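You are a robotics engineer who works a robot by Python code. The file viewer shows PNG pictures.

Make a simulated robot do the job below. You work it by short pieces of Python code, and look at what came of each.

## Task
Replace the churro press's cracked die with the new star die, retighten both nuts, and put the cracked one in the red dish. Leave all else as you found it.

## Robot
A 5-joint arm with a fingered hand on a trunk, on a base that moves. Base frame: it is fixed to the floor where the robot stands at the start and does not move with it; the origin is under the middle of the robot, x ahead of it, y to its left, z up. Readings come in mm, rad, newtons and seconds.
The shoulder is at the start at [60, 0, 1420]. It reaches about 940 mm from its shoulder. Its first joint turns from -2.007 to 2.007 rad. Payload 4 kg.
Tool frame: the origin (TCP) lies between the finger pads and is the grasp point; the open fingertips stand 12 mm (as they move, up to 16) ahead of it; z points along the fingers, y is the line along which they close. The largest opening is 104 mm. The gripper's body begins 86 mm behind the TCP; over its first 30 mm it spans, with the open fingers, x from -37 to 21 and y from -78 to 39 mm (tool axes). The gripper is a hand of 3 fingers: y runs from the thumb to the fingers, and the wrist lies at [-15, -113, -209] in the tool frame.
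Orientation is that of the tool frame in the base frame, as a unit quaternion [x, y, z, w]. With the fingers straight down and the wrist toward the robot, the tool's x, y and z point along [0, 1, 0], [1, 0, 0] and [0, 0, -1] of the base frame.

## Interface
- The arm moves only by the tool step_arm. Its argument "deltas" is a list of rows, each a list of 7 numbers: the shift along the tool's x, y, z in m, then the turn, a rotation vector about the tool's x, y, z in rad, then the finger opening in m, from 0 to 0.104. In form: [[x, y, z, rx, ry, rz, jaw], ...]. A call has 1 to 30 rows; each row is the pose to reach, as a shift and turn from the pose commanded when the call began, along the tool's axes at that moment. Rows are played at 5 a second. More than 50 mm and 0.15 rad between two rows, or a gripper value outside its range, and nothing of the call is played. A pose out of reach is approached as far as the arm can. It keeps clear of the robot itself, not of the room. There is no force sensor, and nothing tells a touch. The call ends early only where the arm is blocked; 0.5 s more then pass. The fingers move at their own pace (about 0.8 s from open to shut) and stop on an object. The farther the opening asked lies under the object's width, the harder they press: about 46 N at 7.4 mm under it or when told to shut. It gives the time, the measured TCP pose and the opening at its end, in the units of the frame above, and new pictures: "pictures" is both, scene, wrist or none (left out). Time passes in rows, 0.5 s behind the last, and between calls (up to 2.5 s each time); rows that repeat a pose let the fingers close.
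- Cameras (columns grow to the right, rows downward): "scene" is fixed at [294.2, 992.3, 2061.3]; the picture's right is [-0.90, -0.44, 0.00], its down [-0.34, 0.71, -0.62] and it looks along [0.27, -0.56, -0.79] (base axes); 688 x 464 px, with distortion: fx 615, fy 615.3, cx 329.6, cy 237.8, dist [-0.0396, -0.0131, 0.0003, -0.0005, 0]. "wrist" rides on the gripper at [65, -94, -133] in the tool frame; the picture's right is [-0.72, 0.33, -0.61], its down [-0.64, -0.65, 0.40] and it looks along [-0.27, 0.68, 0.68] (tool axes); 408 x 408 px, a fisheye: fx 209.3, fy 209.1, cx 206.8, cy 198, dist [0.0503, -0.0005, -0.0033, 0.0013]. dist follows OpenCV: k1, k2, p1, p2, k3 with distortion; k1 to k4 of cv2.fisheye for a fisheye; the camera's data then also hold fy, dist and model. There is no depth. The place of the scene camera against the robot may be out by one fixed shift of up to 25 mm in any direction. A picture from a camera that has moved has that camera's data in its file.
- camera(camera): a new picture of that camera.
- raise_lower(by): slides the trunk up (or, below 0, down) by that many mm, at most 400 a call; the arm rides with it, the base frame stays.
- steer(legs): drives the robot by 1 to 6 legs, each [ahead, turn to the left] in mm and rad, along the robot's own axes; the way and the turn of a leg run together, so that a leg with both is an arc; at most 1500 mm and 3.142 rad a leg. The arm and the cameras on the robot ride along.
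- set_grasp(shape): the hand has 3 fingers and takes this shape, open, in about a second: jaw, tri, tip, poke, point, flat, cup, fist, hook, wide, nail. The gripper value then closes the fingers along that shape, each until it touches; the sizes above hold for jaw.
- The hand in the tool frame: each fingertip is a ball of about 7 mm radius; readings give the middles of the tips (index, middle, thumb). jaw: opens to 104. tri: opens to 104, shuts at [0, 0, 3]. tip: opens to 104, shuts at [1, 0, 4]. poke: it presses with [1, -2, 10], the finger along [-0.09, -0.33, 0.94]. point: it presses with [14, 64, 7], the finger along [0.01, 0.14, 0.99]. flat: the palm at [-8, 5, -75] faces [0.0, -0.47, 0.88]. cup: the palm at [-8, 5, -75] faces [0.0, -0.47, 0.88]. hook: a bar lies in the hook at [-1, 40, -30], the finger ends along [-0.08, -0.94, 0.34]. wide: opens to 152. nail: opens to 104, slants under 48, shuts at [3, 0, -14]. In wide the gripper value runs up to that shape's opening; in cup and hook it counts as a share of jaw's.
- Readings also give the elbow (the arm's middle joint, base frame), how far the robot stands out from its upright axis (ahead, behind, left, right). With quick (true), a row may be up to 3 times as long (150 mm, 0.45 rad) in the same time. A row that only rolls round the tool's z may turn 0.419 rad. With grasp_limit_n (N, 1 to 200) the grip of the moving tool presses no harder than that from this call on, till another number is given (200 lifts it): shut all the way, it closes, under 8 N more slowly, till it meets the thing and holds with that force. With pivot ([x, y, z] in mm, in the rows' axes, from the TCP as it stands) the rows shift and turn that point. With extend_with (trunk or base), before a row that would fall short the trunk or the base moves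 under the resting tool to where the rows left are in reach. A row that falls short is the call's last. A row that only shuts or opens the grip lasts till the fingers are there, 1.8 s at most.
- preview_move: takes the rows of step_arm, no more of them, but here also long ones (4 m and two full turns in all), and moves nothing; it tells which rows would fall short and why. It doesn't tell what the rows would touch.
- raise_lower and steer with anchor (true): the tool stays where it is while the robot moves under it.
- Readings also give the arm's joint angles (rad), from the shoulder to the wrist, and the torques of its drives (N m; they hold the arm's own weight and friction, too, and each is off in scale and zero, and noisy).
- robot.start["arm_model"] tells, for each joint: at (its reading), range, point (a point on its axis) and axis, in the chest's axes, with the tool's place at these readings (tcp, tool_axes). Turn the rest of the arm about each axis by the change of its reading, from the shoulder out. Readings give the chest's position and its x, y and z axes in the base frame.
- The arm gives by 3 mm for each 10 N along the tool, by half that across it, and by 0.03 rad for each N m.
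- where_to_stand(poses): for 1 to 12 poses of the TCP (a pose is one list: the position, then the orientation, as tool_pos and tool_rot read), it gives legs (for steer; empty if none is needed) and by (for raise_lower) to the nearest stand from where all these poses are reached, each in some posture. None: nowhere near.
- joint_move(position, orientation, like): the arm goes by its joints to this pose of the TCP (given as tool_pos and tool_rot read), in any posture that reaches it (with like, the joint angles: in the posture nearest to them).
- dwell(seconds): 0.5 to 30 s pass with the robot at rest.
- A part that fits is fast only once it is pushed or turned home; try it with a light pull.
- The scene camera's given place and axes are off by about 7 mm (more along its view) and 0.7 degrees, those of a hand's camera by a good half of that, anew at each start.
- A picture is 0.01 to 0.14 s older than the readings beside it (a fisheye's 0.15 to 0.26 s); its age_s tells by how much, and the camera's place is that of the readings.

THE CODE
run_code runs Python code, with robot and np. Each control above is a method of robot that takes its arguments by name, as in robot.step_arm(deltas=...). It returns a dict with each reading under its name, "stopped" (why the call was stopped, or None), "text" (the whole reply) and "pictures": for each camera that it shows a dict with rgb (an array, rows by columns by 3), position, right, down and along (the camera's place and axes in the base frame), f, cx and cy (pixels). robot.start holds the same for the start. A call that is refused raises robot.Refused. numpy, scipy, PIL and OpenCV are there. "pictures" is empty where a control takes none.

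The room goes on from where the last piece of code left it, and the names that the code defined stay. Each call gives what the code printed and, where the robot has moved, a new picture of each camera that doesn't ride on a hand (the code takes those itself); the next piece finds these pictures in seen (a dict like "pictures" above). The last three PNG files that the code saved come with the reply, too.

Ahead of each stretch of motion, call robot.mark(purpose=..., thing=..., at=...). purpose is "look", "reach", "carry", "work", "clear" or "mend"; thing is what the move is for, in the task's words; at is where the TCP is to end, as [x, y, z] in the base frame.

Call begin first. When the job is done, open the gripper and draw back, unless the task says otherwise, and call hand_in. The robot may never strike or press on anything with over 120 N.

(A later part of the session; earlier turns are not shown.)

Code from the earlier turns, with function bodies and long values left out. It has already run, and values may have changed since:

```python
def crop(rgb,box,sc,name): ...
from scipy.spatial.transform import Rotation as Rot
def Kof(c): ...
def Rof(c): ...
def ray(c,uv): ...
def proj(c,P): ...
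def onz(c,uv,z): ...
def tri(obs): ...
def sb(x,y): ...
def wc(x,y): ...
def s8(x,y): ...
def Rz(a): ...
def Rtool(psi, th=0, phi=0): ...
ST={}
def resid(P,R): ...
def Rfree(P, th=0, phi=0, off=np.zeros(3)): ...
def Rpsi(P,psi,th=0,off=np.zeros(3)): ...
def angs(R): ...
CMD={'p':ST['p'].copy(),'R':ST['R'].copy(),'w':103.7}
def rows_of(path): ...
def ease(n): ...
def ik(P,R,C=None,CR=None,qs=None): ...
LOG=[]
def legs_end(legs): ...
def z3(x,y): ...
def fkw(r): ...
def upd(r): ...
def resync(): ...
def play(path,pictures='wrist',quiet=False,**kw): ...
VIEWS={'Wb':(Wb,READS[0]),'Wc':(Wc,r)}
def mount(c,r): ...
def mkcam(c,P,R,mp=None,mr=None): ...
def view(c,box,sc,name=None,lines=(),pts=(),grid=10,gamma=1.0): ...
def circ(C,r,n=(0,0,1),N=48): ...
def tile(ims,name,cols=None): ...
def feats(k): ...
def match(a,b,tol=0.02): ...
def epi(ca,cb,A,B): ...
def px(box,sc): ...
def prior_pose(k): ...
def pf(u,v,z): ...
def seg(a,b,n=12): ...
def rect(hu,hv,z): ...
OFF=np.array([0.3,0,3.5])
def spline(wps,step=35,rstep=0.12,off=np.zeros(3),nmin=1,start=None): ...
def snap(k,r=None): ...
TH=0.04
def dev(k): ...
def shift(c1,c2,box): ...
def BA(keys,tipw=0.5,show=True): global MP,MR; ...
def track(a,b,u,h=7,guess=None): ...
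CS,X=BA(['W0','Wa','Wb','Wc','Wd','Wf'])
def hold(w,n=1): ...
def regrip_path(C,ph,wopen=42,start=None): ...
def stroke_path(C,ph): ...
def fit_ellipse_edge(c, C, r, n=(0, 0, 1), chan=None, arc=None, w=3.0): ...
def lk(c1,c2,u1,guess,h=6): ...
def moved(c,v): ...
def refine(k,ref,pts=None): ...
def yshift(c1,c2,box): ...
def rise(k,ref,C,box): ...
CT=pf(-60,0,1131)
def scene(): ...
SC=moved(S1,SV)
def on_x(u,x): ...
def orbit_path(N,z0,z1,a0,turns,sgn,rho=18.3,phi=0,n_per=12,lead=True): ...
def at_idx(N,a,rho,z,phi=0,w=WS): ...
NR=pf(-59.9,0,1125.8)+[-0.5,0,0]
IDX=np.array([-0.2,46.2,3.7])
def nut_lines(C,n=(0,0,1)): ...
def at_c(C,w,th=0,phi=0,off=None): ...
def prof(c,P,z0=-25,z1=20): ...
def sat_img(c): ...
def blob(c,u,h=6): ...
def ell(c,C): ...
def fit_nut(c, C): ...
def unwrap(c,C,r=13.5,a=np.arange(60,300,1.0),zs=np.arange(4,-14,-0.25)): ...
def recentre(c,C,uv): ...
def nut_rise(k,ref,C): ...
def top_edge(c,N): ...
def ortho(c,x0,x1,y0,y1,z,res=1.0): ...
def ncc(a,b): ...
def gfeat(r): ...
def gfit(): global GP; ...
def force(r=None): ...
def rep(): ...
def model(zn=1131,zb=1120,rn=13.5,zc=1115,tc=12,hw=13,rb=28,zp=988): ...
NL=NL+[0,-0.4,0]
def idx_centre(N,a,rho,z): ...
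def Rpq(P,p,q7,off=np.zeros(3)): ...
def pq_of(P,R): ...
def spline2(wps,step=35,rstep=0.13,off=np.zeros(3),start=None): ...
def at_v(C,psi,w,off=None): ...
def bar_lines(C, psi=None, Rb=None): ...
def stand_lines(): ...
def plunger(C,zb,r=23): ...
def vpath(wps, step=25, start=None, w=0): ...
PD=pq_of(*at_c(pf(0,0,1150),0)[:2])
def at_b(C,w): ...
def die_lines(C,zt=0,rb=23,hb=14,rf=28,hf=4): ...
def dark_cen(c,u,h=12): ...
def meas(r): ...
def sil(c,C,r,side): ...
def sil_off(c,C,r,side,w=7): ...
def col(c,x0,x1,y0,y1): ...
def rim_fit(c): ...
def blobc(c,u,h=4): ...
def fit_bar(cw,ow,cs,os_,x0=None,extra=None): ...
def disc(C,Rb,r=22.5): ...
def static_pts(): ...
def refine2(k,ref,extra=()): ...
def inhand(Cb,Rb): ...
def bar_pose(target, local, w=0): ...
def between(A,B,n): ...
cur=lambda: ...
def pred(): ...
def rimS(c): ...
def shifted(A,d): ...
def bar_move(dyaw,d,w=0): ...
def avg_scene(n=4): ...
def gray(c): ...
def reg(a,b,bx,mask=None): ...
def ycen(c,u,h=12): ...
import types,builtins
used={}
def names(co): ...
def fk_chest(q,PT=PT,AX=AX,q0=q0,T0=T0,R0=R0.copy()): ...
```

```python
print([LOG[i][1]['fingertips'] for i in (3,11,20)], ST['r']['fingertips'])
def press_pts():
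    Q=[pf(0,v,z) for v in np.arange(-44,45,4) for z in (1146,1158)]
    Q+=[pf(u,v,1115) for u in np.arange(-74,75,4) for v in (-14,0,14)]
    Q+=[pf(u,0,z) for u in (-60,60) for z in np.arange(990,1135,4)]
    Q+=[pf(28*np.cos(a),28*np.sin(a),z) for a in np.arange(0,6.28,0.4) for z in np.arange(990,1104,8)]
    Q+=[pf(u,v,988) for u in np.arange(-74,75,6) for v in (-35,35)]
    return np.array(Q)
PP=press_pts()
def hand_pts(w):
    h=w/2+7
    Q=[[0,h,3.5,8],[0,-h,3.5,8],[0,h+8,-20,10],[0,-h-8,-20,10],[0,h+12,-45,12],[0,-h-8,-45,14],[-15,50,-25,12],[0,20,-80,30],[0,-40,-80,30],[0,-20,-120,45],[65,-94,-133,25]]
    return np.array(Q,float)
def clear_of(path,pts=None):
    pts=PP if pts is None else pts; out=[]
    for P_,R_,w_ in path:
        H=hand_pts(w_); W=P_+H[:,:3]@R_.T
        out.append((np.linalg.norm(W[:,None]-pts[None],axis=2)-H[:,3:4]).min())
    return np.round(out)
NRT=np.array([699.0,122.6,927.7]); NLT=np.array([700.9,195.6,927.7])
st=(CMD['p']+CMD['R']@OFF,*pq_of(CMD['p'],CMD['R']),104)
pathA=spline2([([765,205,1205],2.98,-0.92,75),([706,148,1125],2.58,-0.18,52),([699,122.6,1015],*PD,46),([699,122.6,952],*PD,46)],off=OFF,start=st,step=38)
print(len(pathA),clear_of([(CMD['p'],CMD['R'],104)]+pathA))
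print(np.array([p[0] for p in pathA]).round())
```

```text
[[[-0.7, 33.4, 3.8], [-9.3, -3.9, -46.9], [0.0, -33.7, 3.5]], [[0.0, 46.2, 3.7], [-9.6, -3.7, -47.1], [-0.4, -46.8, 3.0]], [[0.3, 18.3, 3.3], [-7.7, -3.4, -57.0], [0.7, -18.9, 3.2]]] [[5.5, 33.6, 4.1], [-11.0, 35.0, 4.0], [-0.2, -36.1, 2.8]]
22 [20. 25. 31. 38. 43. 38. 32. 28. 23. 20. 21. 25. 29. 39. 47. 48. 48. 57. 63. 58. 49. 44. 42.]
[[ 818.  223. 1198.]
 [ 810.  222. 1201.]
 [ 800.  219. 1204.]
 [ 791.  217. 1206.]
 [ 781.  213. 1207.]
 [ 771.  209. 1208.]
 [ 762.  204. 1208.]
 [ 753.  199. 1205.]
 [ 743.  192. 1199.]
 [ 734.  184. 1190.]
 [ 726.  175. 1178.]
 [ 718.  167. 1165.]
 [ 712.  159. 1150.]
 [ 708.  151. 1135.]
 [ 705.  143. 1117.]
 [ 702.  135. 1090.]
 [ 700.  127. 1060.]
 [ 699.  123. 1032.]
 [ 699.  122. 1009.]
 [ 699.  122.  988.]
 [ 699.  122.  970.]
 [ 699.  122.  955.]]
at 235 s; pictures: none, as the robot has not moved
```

```python
robot.mark(purpose='reach',thing='right nut',at=[float(v) for v in at_c(NRT,46)[0]])
r=upd(robot.set_grasp(shape='tip')); CMD['w']=104; print(r['stopped'],r['fingertips'])
play(pathA+[pathA[-1]])
c=snap('n1'); s28=scene()
Ct=np.array([699,122.6,934.5])
tile([view(c,(150,150,270,290),6,lines=nut_lines(Ct)),view(s28,(300,170,360,240),10,lines=nut_lines(Ct))],'a.png')
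```

```text
None [[-0.5, 56.6, 2.6], [-8.9, -4.2, -41.8], [-0.3, -58.2, 2.4]]
t 240.3 p [697.5 122.7 956.3] err [-1.14  0.38  0.67] ang [-10.39   0.1    0.23] w 46.9 F [-1.   1.   2.6] roll tq -0.04 tips [0.6, 30.4, 3.6] [-0.3, -30.4, 2.8]
at 240 s; pictures: scene, a.png
```

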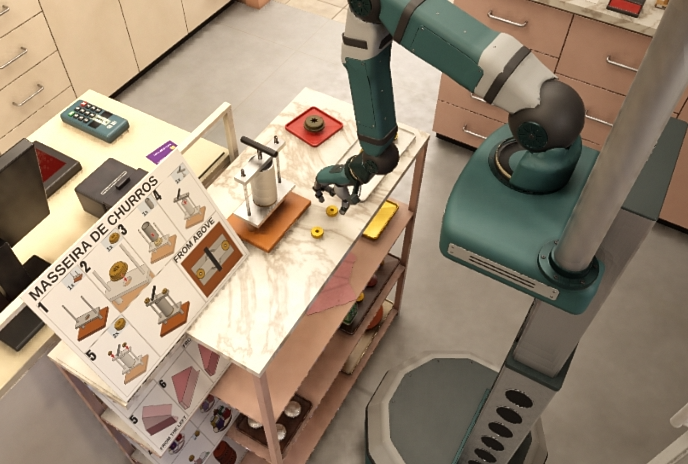

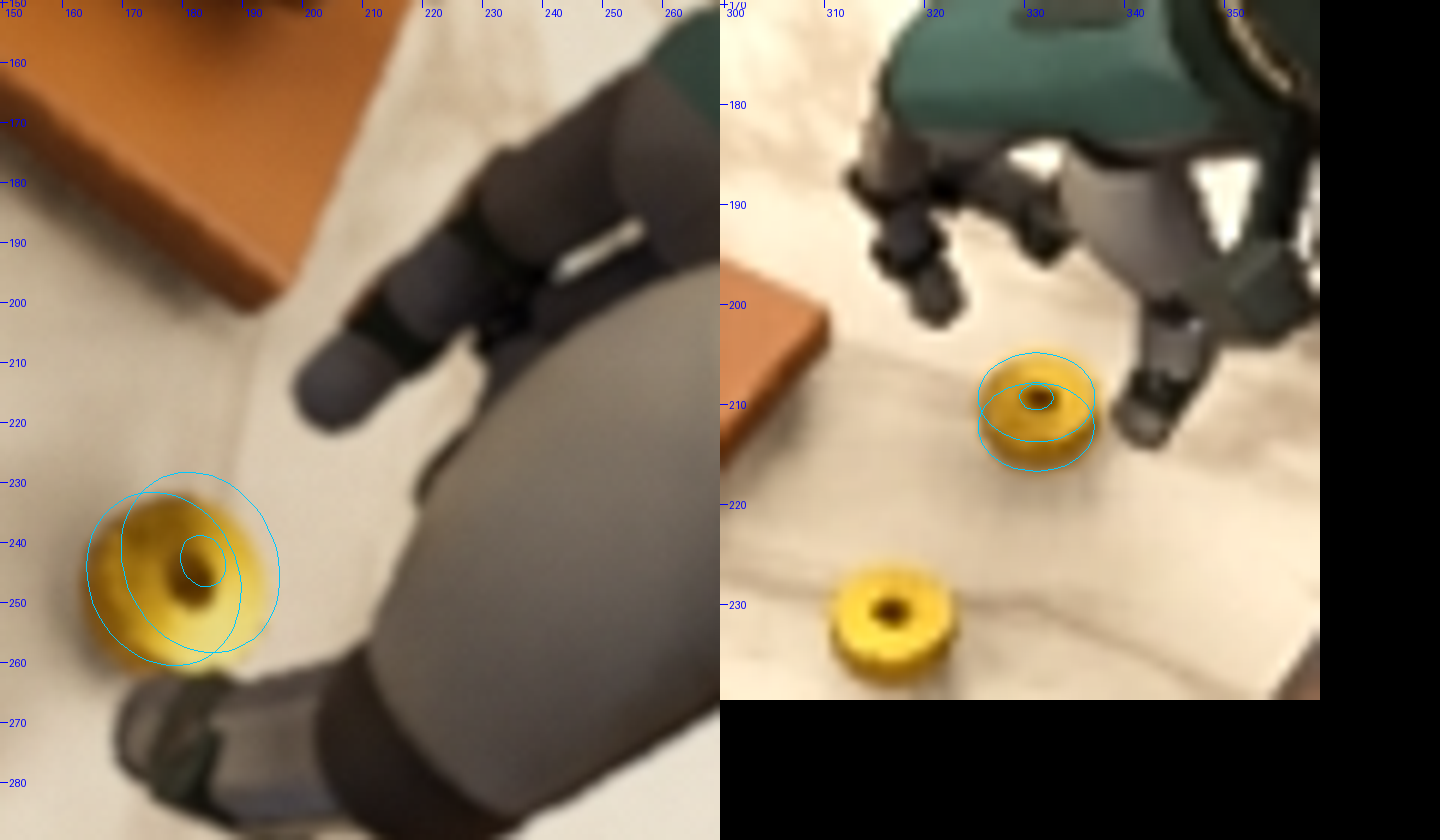

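```python
def hole_cen(c,u,h=7):
    u=np.array(u,float)
    for _ in range(3):
        x0,y0=int(round(u[0]))-h,int(round(u[1]))-h; a=c['rgb'][y0:y0+2*h+1,x0:x0+2*h+1,0].astype(float); yy,xx=np.mgrid[:2*h+1,:2*h+1]
        rr=np.hypot(xx+x0-u[0],yy+y0-u[1]); ring=(rr>h-1.5)&(rr<=h)
        Aa=np.c_[xx[ring],yy[ring],np.ones(ring.sum())]; cf=np.linalg.lstsq(Aa,a[ring],rcond=None)[0]; bg=cf[0]*xx+cf[1]*yy+cf[2]
        m=np.clip((0.88*bg-a)/(0.25*bg),0,1)*(rr<=h); u=np.array([x0+(m*xx).sum()/m.sum(),y0+(m*yy).sum()/m.sum()])
    return u
uh=hole_cen(CS['n1'],(181,246)); print(uh,[onz(CS['n1'],uh,z) for z in (934.5,933.5,932.5)])
obs=[(CS['n1'],uh),(s28,hole_cen(s28,(331.5,209.3),4))]+[(CS[k],hole_cen(CS[k],u,5)) for k,u in (('u9',(93.5,201.5)),('u10',(92.5,201.5)),('u11',(94,213)))]
print([o[1] for o in obs]); print(tri(obs)); print([onz(c,u,933.5) for c,u in obs])
ims=[]
for i in (13,20,21,23,34,35,37):
    r=LOG[i][1]
    if 'wrist' in r['pictures']: ims.append(view(r['pictures']['wrist'],(170,205,240,275),5)); print(i)
tile(ims,'a.png',cols=4)
```

```text
[181.3  246.27] [array([695.15, 123.82, 934.5 ]), array([695.64, 123.34, 933.5 ]), array([696.13, 122.85, 932.5 ])]
[array([181.3 , 246.27]), array([331.66, 209.46]), array([ 92.94, 202.06]), array([ 91.87, 202.21]), array([ 94.21, 213.19])]
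(array([698.24, 120.86, 930.59]), [1.3146125648798037, 1.1585943670050962, 0.39144749862097244, 0.40644167646007373, 0.8803445812884846])
[array([695.64, 123.34, 933.5 ]), array([698.1 , 121.94, 933.5 ]), array([698.51, 121.31, 933.5 ]), array([698.45, 121.51, 933.5 ]), array([699.65, 121.77, 933.5 ])]
13
20
21
34
35
37
at 240 s; pictures: a.png
```

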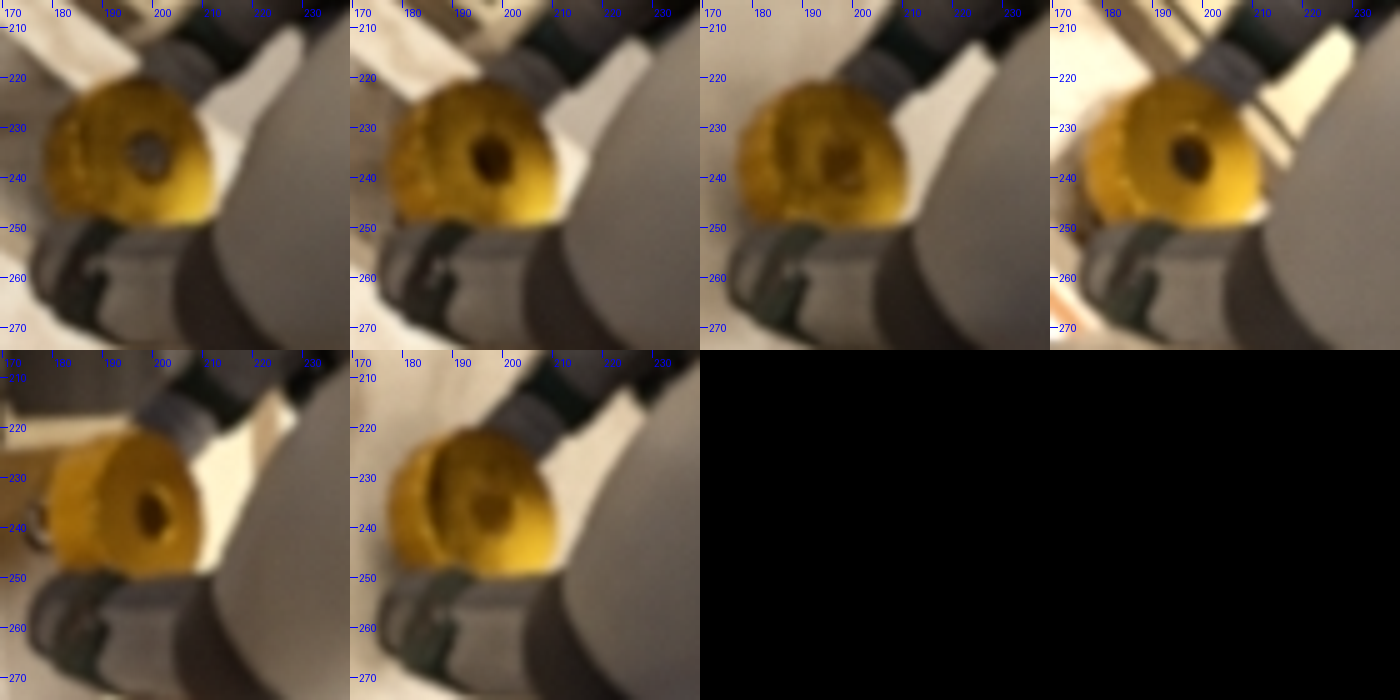

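```python
NRT=np.array([698.3,121.7,926.8])
robot.mark(purpose='reach',thing='right nut',at=[float(v) for v in at_c(NRT,46)[0]])
play([at_c(NRT+[0.3,0.4,15],44),at_c(NRT+[0,0,6],42),at_c(NRT+[0,0,1],40),at_c(NRT,40),at_c(NRT,0)],grasp_limit_n=9)
c=snap('n2'); uh=hole_cen(c,(198,236)); print(uh)
def in_hand(uh,y=-0.3):
    c=mkcam(VIEWS['n2'][0],np.zeros(3),np.eye(3)); d=ray(c,uh); return c['position']+d*(y-c['position'][1])/d[1]
print(in_hand(uh),[in_hand(hole_cen(LOG[i][1]['pictures']['wrist'],(198,236))) for i in (20,21,34,37)])
tile([view(LOG[20][1]['pictures']['wrist'],(170,205,240,275),8),view(c,(170,205,240,275),8)],'a.png')
```

```text
t 242.7 p [697.5 122.4 931.7] err [-0.44  1.13  1.84] ang [-10.39  -0.04   0.41] w 21.2 F [-0.2  0.7  5.4] roll tq -0.08 tips [-0.4, 18.2, 3.0] [0.7, -19.1, 3.7]
[199.18 239.2 ]
[-1.86 -0.3  -1.33] [array([ 1.06, -0.3 , -3.24]), array([ 0.88, -0.3 , -2.64]), array([ 1.27, -0.3 , -3.36]), array([ 0.41, -0.3 , -3.05])]
at 243 s; pictures: scene, a.png
```

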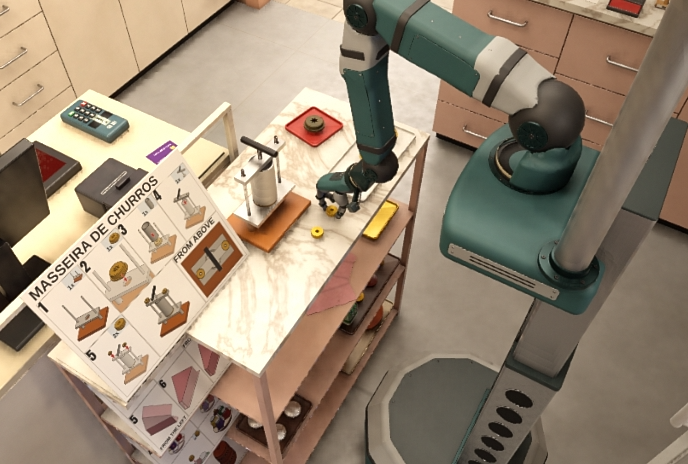

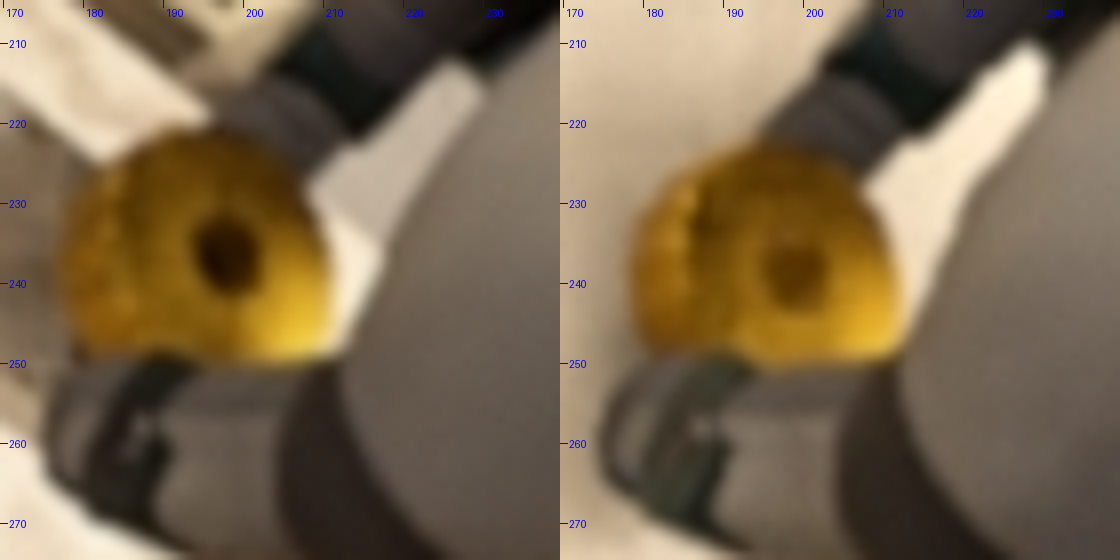

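```python
HR=np.array([826.05,144.5,1163.])
pathB=spline([([698.3,121.7,950],0,0,0),([712,126,1080],0,0,0),([765,136,1160],0,0,0),([812,142.5,1168],0,0,0),(HR,0,0,0)],off=OFF,step=36)
print(len(pathB),clear_of([(p[0],p[1],22) for p in pathB]))
robot.mark(purpose='carry',thing='right nut',at=[float(v) for v in at_c([826.05,144.5,1130],0)[0]])
play(pathB+[pathB[-1]])
c=snap('n3'); s29=avg_scene(3); uh=hole_cen(c,(198,237)); print(uh,in_hand(uh))
tile([view(c,(150,200,230,275),8,lines=stand_lines()),view(s29,(250,100,300,155),12,lines=stand_lines())],'a.png')
```

```text
9 [45. 48. 60. 55. 42. 49. 39. 26. 26.]
t 245.2 p [ 825.3  141.9 1167.6] err [-1.1  -1.73  0.57] ang [-5.51  0.17  0.15] w 21.8 F [ 0.1 -0.4 -1.1] roll tq 0.04 tips [-0.4, 18.2, 3.0] [0.7, -19.1, 3.7]
[199.27 238.19] [-0.99 -0.3  -2.54]
at 245 s; pictures: scene, a.png
```

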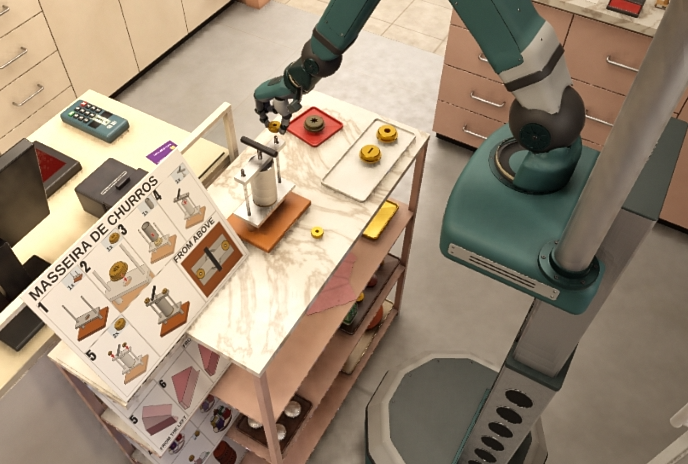

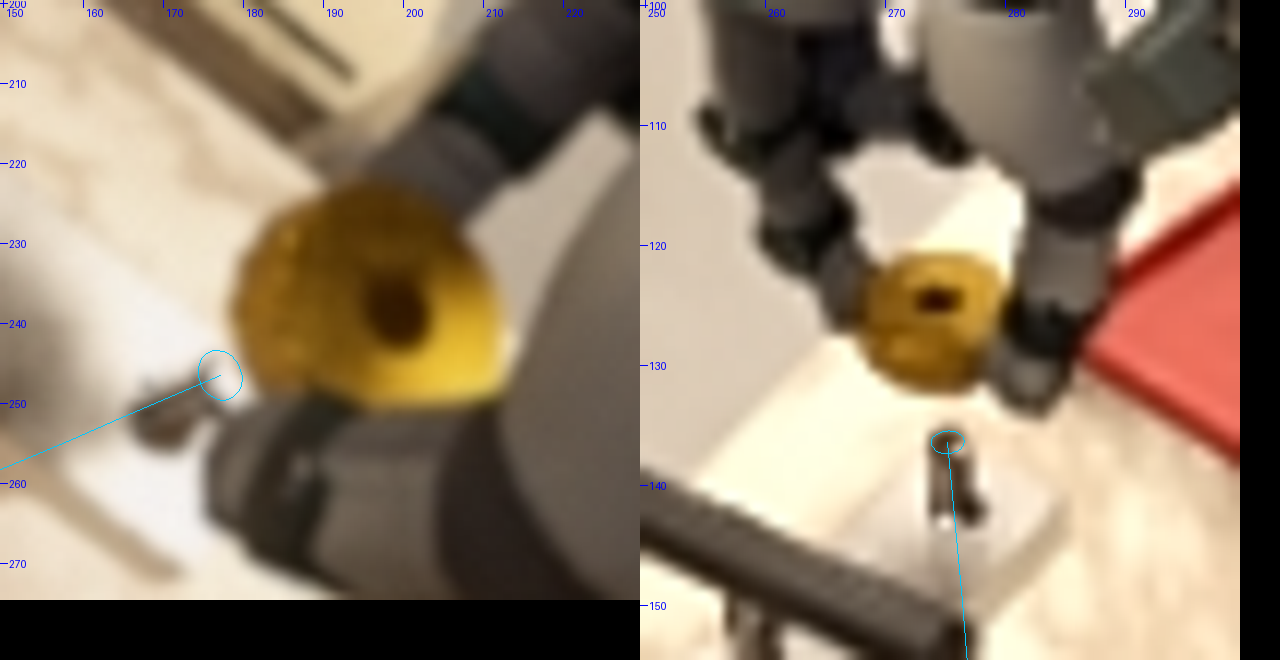

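```python
def sc_hole(c,u): return hole_cen(c,u,3)
us=sc_hole(s29,(274.3,124.5)); print('scene hole',us)
for z in (1168.5,1169.5,1170.5): print(z,onz(s29,us,z))
print('ref tight nut',[onz(SC,sc_hole(SC,u),z) for u,z in (((275.5,136.8),1132.5),((241.9,170),1132.5))], pf(-60,0,0),pf(60,0,0))
c=CS['n3']; Pm,Rm=prior_pose('n3'); ih=in_hand(hole_cen(c,(198,237))); print('nut top by kinematics',Pm+Rm@ih)
for i in (20,34):
    r=LOG[i][1]; VIEWS['tmp']=(r['pictures']['wrist'],r); P_,R_=prior_pose('tmp'); print(i,'ref',P_+R_@in_hand(hole_cen(r['pictures']['wrist'],(198,236))), P_-LOG[i][0]['p'])
print(Pm-CMD['p'], ST['r']['joint angles'], ik(CMD['p'],CMD['R'])[0].round(4))
v,res=refine2('n3','n1') if False else (None,None)
cc=[robot.camera(camera='wrist')['pictures']['wrist'] for _ in range(4)]
ca=dict(c); ca['rgb']=np.mean([x['rgb'].astype(float) for x in cc],0).astype(np.uint8)
print([x['position'] for x in cc])
tile([view(ca,(155,230,195,270),16,gamma=2.0),view(ca,(155,230,195,270),16,lines=stand_lines()+[circ(pf(-60,0,1115),3),circ(pf(-60,0,1115),4.5)],gamma=2.0)],'a.png')
view(ca,(60,120,260,320),5,'b.png',lines=stand_lines())
```

```text
scene hole [274.36 124.48]
1168.5 [ 825.57  142.12 1168.5 ]
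1169.5 [ 824.96  143.08 1169.5 ]
1170.5 [ 824.35  144.03 1170.5 ]
ref tight nut [array([ 826.55,  141.89, 1132.5 ]), array([ 839.98,  260.98, 1132.5 ])] [826.33 141.97   0.  ] [838.88 261.31   0.  ]
nut top by kinematics [ 824.83  141.69 1169.82]
20 ref [ 824.92  142.52 1142.08] [-0.69 -0.32  1.04]
34 ref [ 837.8   261.46 1139.57] [-0.15 -0.26 -1.29]
[-0.81 -1.55  0.78] [0.014, 0.607, 0.0, 2.072, 0.0, -0.178, 0.002] [ 0.01  0.61  2.07 -0.18  0.  ]
[array([ 738.4,  215.5, 1299.7]), array([ 738.4,  215.5, 1299.7]), array([ 738.4,  215.5, 1299.7]), array([ 738.4,  215.5, 1299.7])]
at 245 s; pictures: a.png, b.png
```

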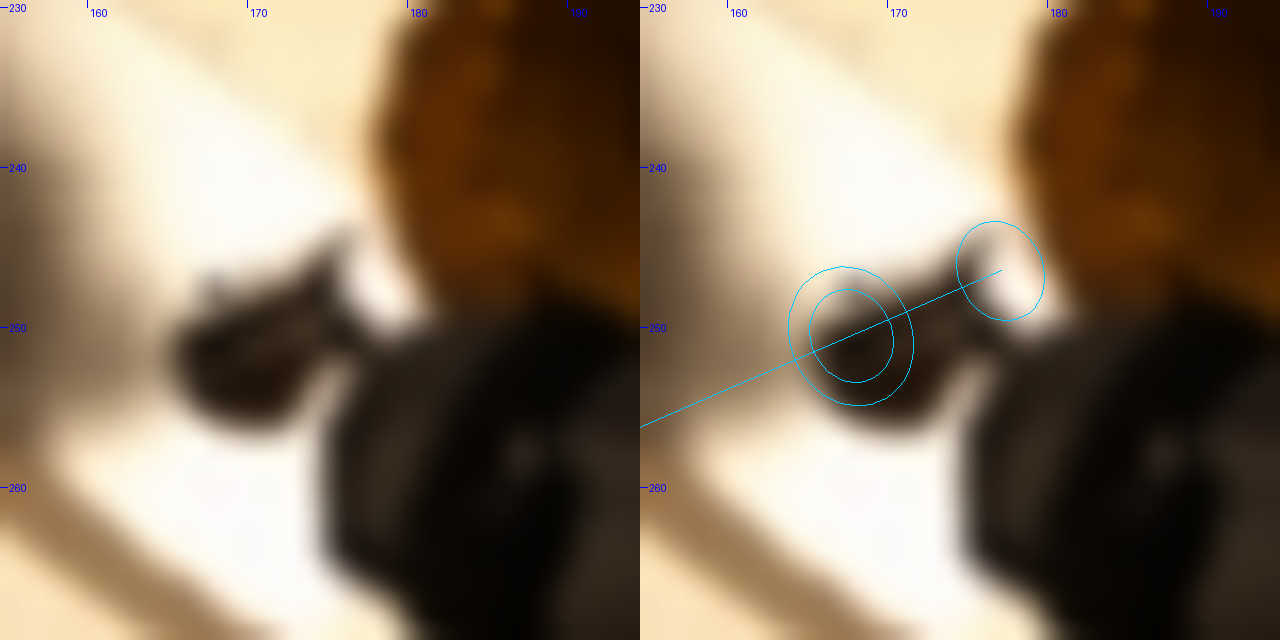

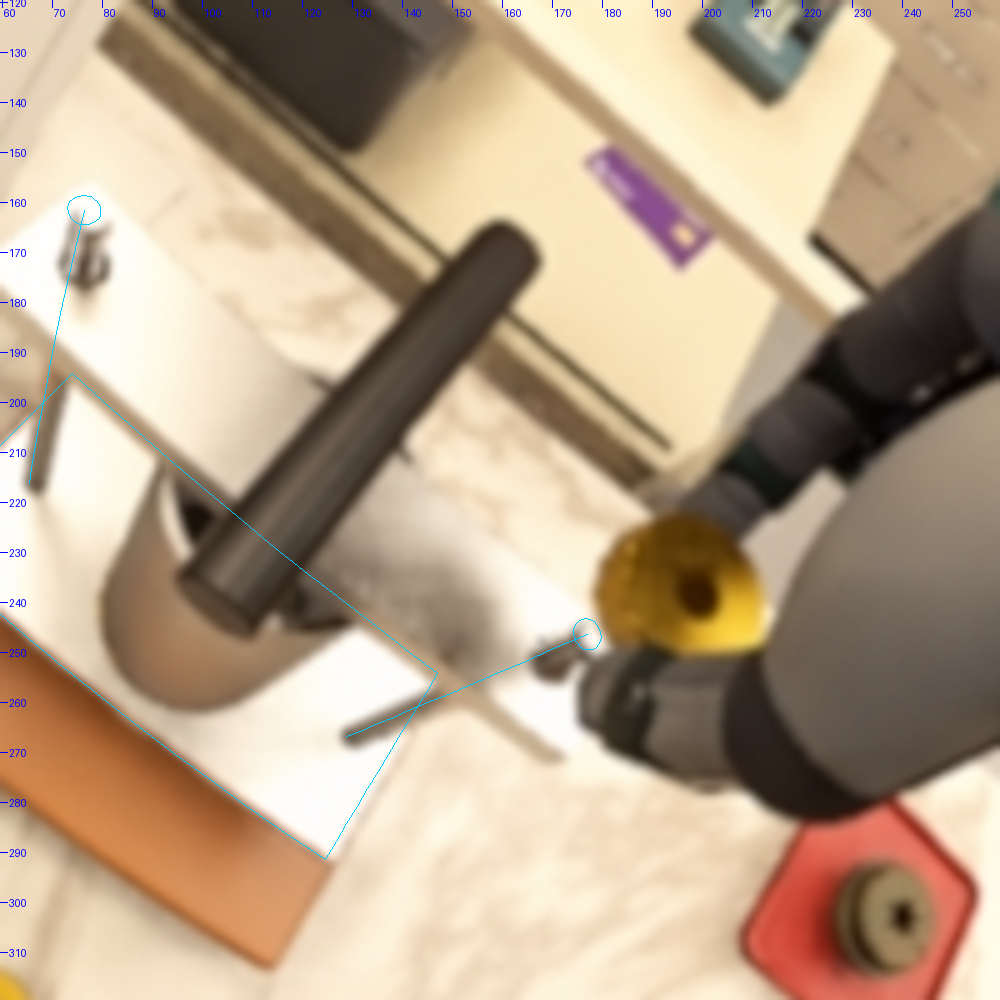

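```python
print(onz(CS['n3'],np.array([178.5,246.8]),1133.8))
AR=np.array([827.3,143.4,0])
play([at_c(AR+[0,0,z],0) for z in (1155,1149,1145,1142,1139,1137,1137)])
c=snap('n4'); s30=avg_scene(3); uh=hole_cen(c,(198,237)); print(uh,in_hand(uh))
us=sc_hole(s30,proj(s30,np.array([826.4,142,1143.5])).ravel()); print(us,[onz(s30,us,z) for z in (1142.5,1143.5,1144.5)])
tile([view(c,(150,200,230,275),8),view(s30,(250,105,300,160),12,lines=stand_lines())],'a.png')
```

```text
[ 826.81  140.51 1133.8 ]
t 246.8 p [ 826.3  143.5 1143. ] err [-0.52  0.06  2.01] ang [-5.51  0.08  0.08] w 21.3 F [-0.6  0.6 -0.3] roll tq 0.04 tips [-0.4, 18.2, 3.0] [0.8, -19.8, 2.9]
[199.39 238.43] [-1.25 -0.3  -2.38]
[274.4  133.17] [array([ 827.7 ,  141.77, 1142.5 ]), array([ 827.1,  142.7, 1143.5]), array([ 826.51,  143.63, 1144.5 ])]
at 247 s; pictures: scene, a.png
```

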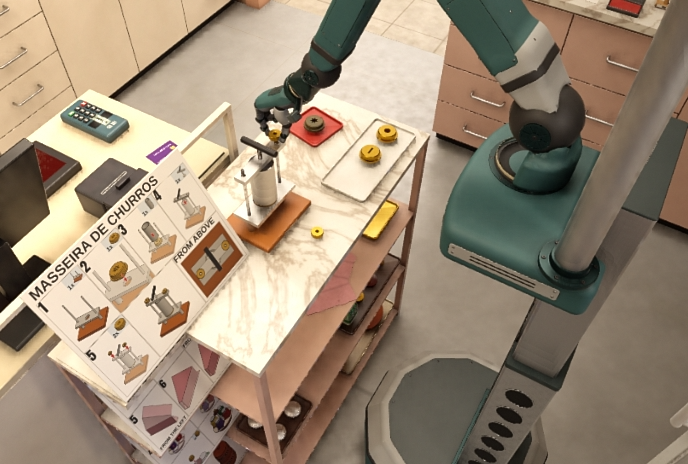

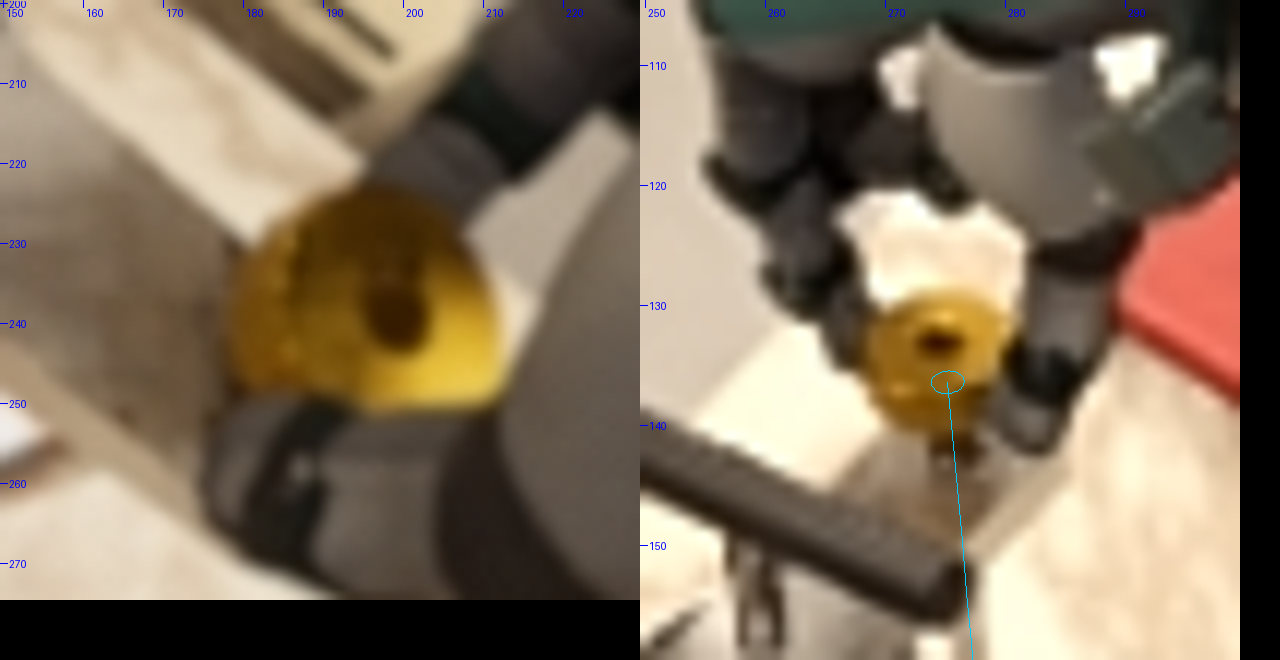

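```python
AR=np.array([827.0,143.4,0])
play([at_c(AR+[0,0,z],0) for z in (1134.5,1132,1130,1128.5,1128.5)])
c=snap('n5'); s31=avg_scene(3); uh=hole_cen(c,(198,237)); print(uh,in_hand(uh))
us=sc_hole(s31,proj(s31,np.array([826.4,142,1136])).ravel()); print(us,[onz(s31,us,z) for z in (1135,1136,1137)])
print(top_edge(s31,CT)-13.75)
tile([view(c,(150,200,230,275),8),view(s31,(250,105,300,160),12)],'a.png')
```

```text
t 247.8 p [ 827.5  143.6 1134.9] err [1.04 0.59 3.04] ang [-5.59  0.01  0.16] w 22.1 F [-1.2 -0.6  4.3] roll tq -0.01 tips [-0.1, 16.9, 3.6] [0.0, -20.2, 2.7]
[199.55 238.19] [-1.1  -0.3  -2.79]
[275.08 135.39] [array([ 827.38,  140.36, 1135.  ]), array([ 826.79,  141.28, 1136.  ]), array([ 826.19,  142.2 , 1137.  ])]
4.75
at 248 s; pictures: scene, a.png
```

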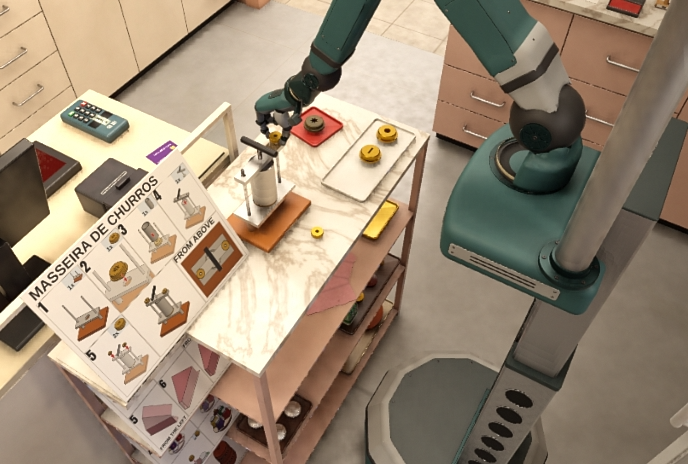

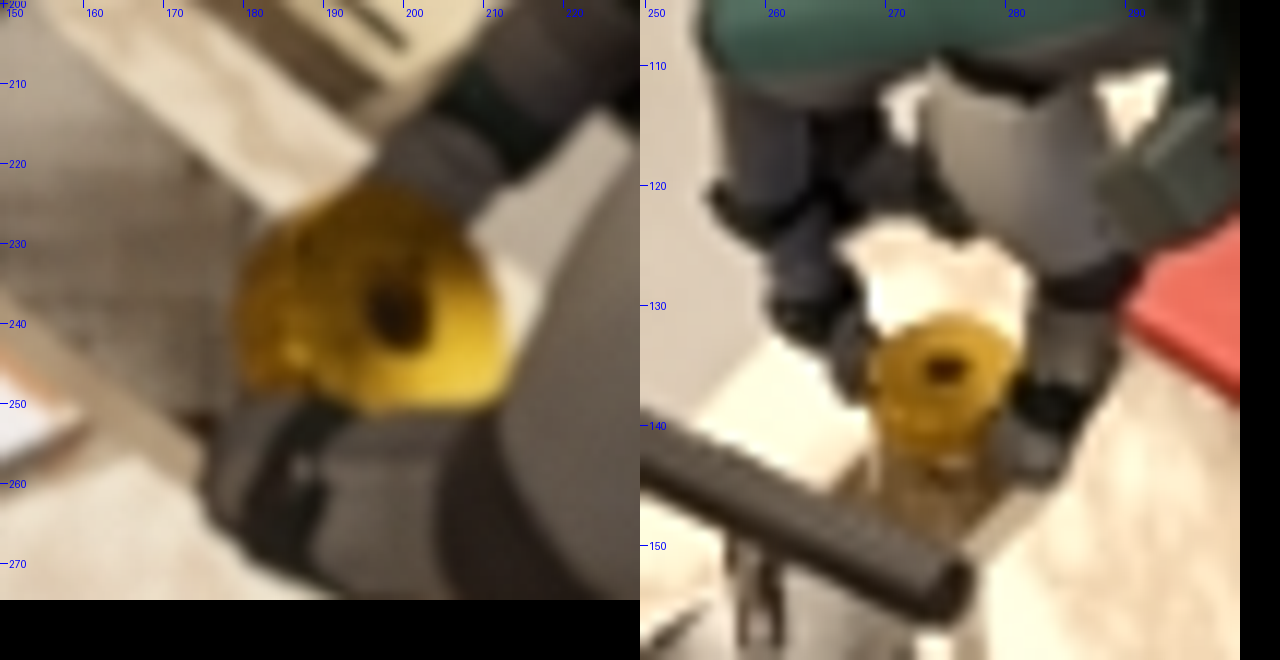

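```python
robot.mark(purpose='work',thing='right nut',at=[float(v) for v in at_c([827.0,142.9,1128.5],0,TH,np.radians(42))[0]])
play(stroke_path(np.array([827.0,142.9,1128.6]),np.radians(42)))
c=snap('n6'); s32=avg_scene(3)
tile([view(c,(150,200,230,275),8),view(s32,(250,105,300,160),12)],'a.png')
print(top_edge(s32,CT)-13.75)
for i in (11,12,16,17,18,19,30,31,32,33):
    cm=LOG[i][0]; Q=cm['p']+cm['R']@IDX; N=NR if i<25 else NL; print(i,LOG[i][1]['clock'],(Q-N).round(1),np.hypot(*(Q-N)[:2]).round(1))
```

```text
t 250.3 p [ 825.1  140.8 1133.7] err [ 0.22 -0.38  2.48] ang [-51.03   2.3   42.34] w 20.4 F [-0.4  1.   3. ] roll tq -0.02 tips [-0.1, 17.6, 4.7] [0.0, -20.2, 2.7]
26.75
11 50.4 [25.1 -2.3  2.6] 25.2
12 54.3 [18.2 -1.9  3.7] 18.3
16 68.9 [15.4 -1.6  1. ] 15.5
17 72.0 [15.4 -1.6  1.5] 15.5
18 77.5 [15.4 -1.6  4.2] 15.5
19 83.0 [15.4 -1.6  6.5] 15.5
30 115.6 [15.4  1.9  1.5] 15.5
31 121.1 [15.4  1.9  2.9] 15.5
32 126.4 [15.4  1.9  3.7] 15.5
33 129.3 [15.4  1.9  4.2] 15.5
at 250 s; pictures: scene, a.png
```

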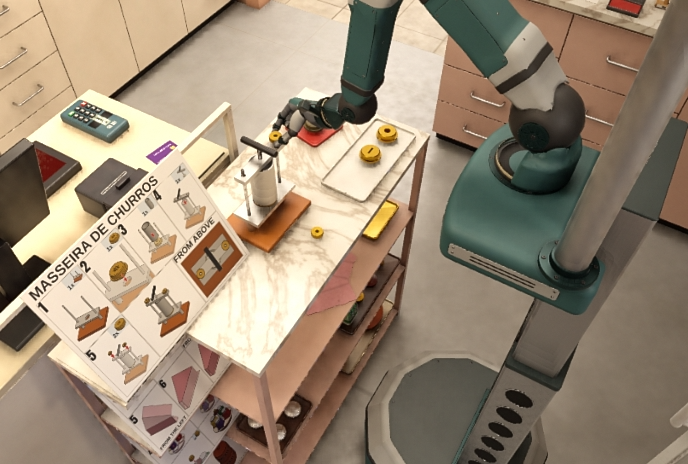

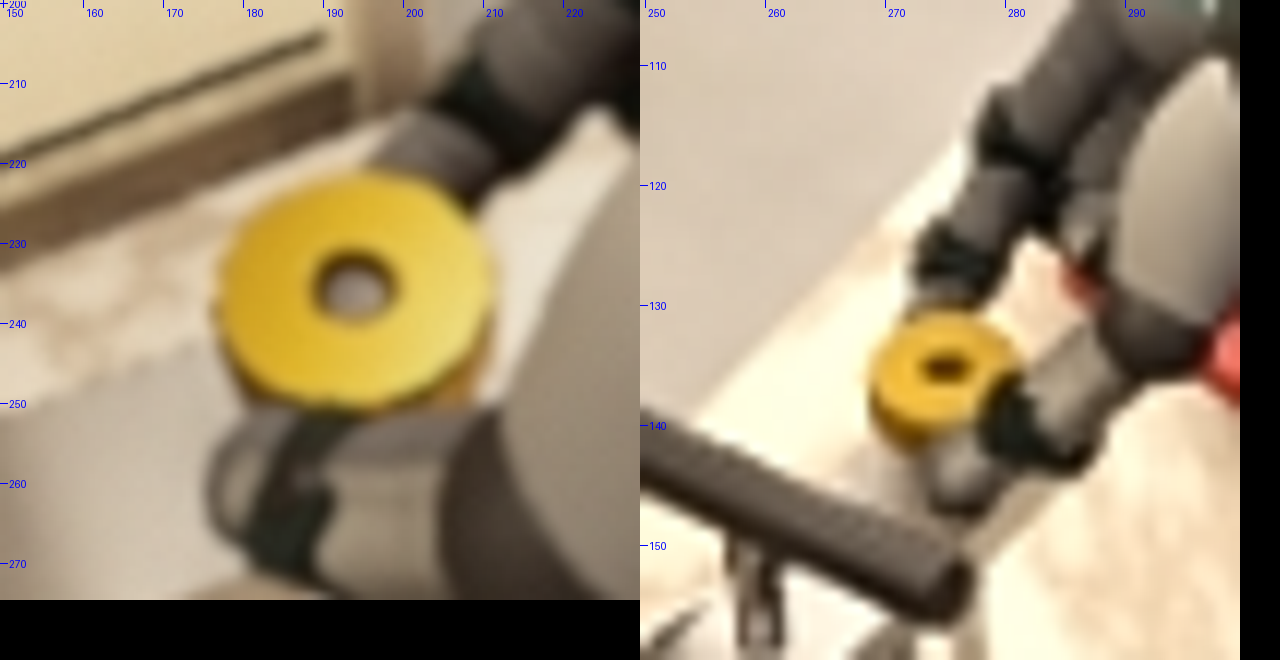

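```python
aR=np.radians(-6)
C0=np.array([827.0,142.9,1129.8])
pre=[at_c(C0,44,TH,np.radians(42))]
ent=spline([([824,142.3,1130.2],0,np.radians(8),70)],off=OFF,rstep=0.135,start=(C0,TH,np.radians(42),44))
ent+=[at_idx(NR,aR,36,1130.3),at_idx(NR,aR+0.15,24,1130.3)]
orb=orbit_path(NR,1130.3,1128.4,aR,2,-1,rho=15.5,lead=True); orb[0]=at_idx(NR,aR,17.5,1130.3)
pth=pre+ent+orb; print(len(pth),clear_of(pth,PP[:46]))
play(pth)
s33=avg_scene(3); c=snap('n7')
print(top_edge(s33,CT)-13.75); us=sc_hole(s33,(275.2,135.8)); print(us)
tile([view(c,(150,180,260,290),6),view(s33,(250,105,300,160),12)],'a.png')
```

```text
36 [34. 34. 34. 34. 36. 38. 40. 43. 45. 50. 46. 50. 58. 62. 63. 62. 57. 50. 42. 36. 34. 36. 42. 50. 57. 61. 63. 61. 57. 50. 42. 36. 34. 36. 42. 50.]
Traceback (most recent call last):
  File "code117", line 8, in <module>
    play(pth)
    ~~~~^^^^^
  File "code10", line 11, in play
    r=upd(robot.step_arm(**a))
          ~~~~~~~~~~~~~~^^^^^
Refused: row 10 steps farther than a row can; nothing moved
at 250 s; pictures: scene
```

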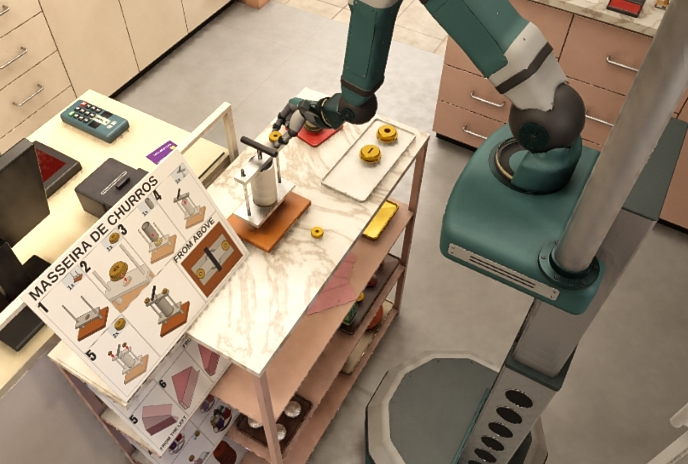

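```python
def chk(path):
    pp=[cur()]+path
    return max(np.linalg.norm(a[0]-b[0]) for a,b in zip(pp,pp[1:])).round(1),max(Rot.from_matrix(a[1].T@b[1]).magnitude() for a,b in zip(pp,pp[1:])).round(3)
e=at_idx(NR,aR,36,1130.3); Ce=e[0]+e[1]@OFF
ent=spline([([825,142.5,1130.1],0.02,np.radians(18),60),(Ce,0,0,78)],off=OFF,rstep=0.135,start=(C0,TH,np.radians(42),44))+[at_idx(NR,aR+0.15,24,1130.3)]
pth=pre+ent+orb; print(len(pth),chk(pth),clear_of(pth,PP[:46]))
play(pth)
s33=avg_scene(3); c=snap('n7')
print(top_edge(s33,CT)-13.75); us=sc_hole(s33,(275.2,135.8)); print(us)
tile([view(c,(150,180,260,290),6),view(s33,(250,105,300,160),12)],'a.png')
```

```text
Traceback (most recent call last):
  File "code118", line 6, in <module>
    pth=pre+ent+orb; print(len(pth),chk(pth),clear_of(pth,PP[:46]))
                                    ~~~^^^^^
  File "code118", line 3, in chk
    return max(np.linalg.norm(a[0]-b[0]) for a,b in zip(pp,pp[1:])).round(1),max(Rot.from_matrix(a[1].T@b[1]).magnitude() for a,b in zip(pp,pp[1:])).round(3)
                                                                             ^^^^^^^^^^^^^^^^^^^^^^^^^^^^^^^^^^^^^^^^^^^^^^^^^^^^^^^^^^^^^^^^^^^^^^^^^^^^^
AttributeError: 'float' object has no attribute 'round'
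at 250 s; pictures: none, as the robot has not moved
```

```python
def chk(path):
    pp=[cur()]+path
    return round(float(max(np.linalg.norm(a[0]-b[0]) for a,b in zip(pp,pp[1:]))),1),round(float(max(Rot.from_matrix(a[1].T@b[1]).magnitude() for a,b in zip(pp,pp[1:]))),3)
pth=pre+ent+orb; print(len(pth),chk(pth),clear_of(pth,PP[:46]))
play(pth)
s33=avg_scene(3); c=snap('n7')
print(top_edge(s33,CT)-13.75); us=sc_hole(s33,(275.2,135.8)); print(us)
tile([view(c,(150,180,260,290),6),view(s33,(250,105,300,160),12)],'a.png')
```

```text
37 (12.7, 0.143) [34. 34. 34. 35. 36. 38. 40. 43. 46. 51. 50. 46. 50. 58. 62. 63. 62. 57. 50. 42. 36. 34. 36. 42. 50. 57. 61. 63. 61. 57. 50. 42. 36. 34. 36. 42. 50.]
t 258.6 p [ 795.8  146.4 1133.6] err [0.56 0.95 1.98] ang [-5.43  0.08  0.08] w 82.2 F [3.2 1.6 0.7] roll tq -0.01 tips [0.0, 49.4, 3.7] [0.6, -47.0, 2.4]
3.0
[275.05 135.91]
at 259 s; pictures: scene, a.png
```

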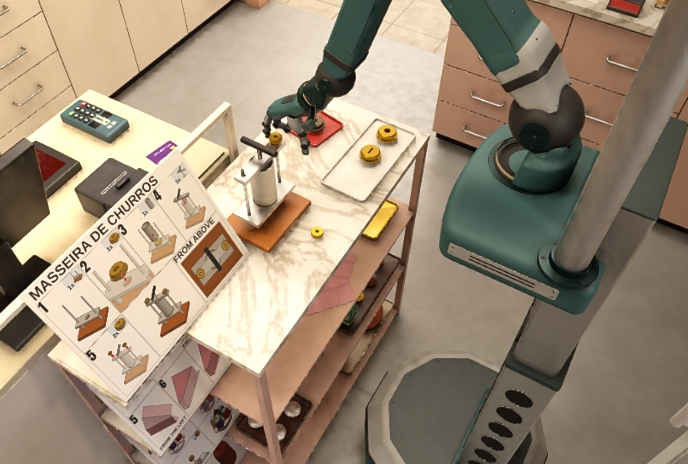

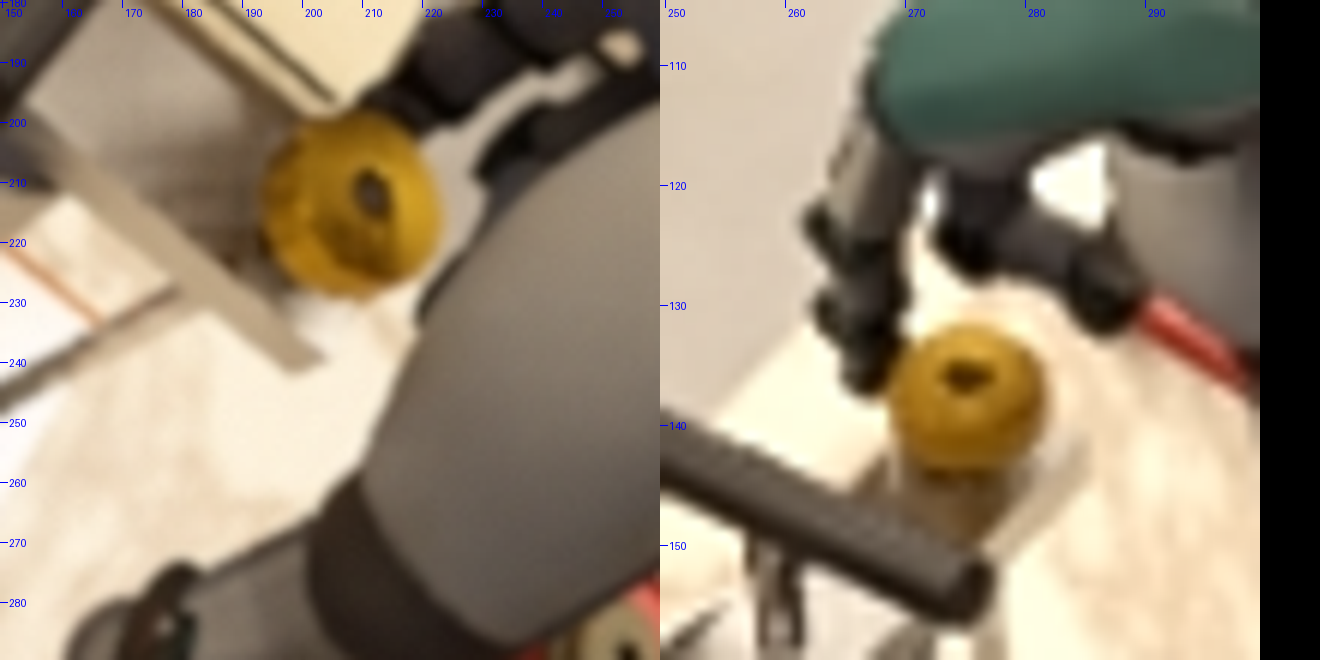

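```python
play(orbit_path(NR,1128.2,1125.9,aR,3,-1,rho=15.5,lead=False,n_per=10))
s34=avg_scene(3); c=snap('n8')
print(top_edge(s34,CT)-13.75)
tile([view(c,(150,180,260,290),6),view(s34,(250,105,300,160),12)],'a.png')
tile([view(cc_,(185,190,235,240),7) for cc_ in [LOG[12][1]['pictures'].get('wrist',c),LOG[16][1]['pictures'].get('wrist',c),CS['n7'],c]],'b.png')
```

```text
t 265.1 p [ 793.8  144.2 1129.8] err [-1.05 -0.05  0.77] ang [-5.68 -0.32  0.18] w 82.5 F [ 0.9  2.  -1. ] roll tq 0.04 tips [-1.1, 54.5, 2.3] [0.6, -47.0, 2.4]
0.25
at 265 s; pictures: scene, a.png, b.png
```

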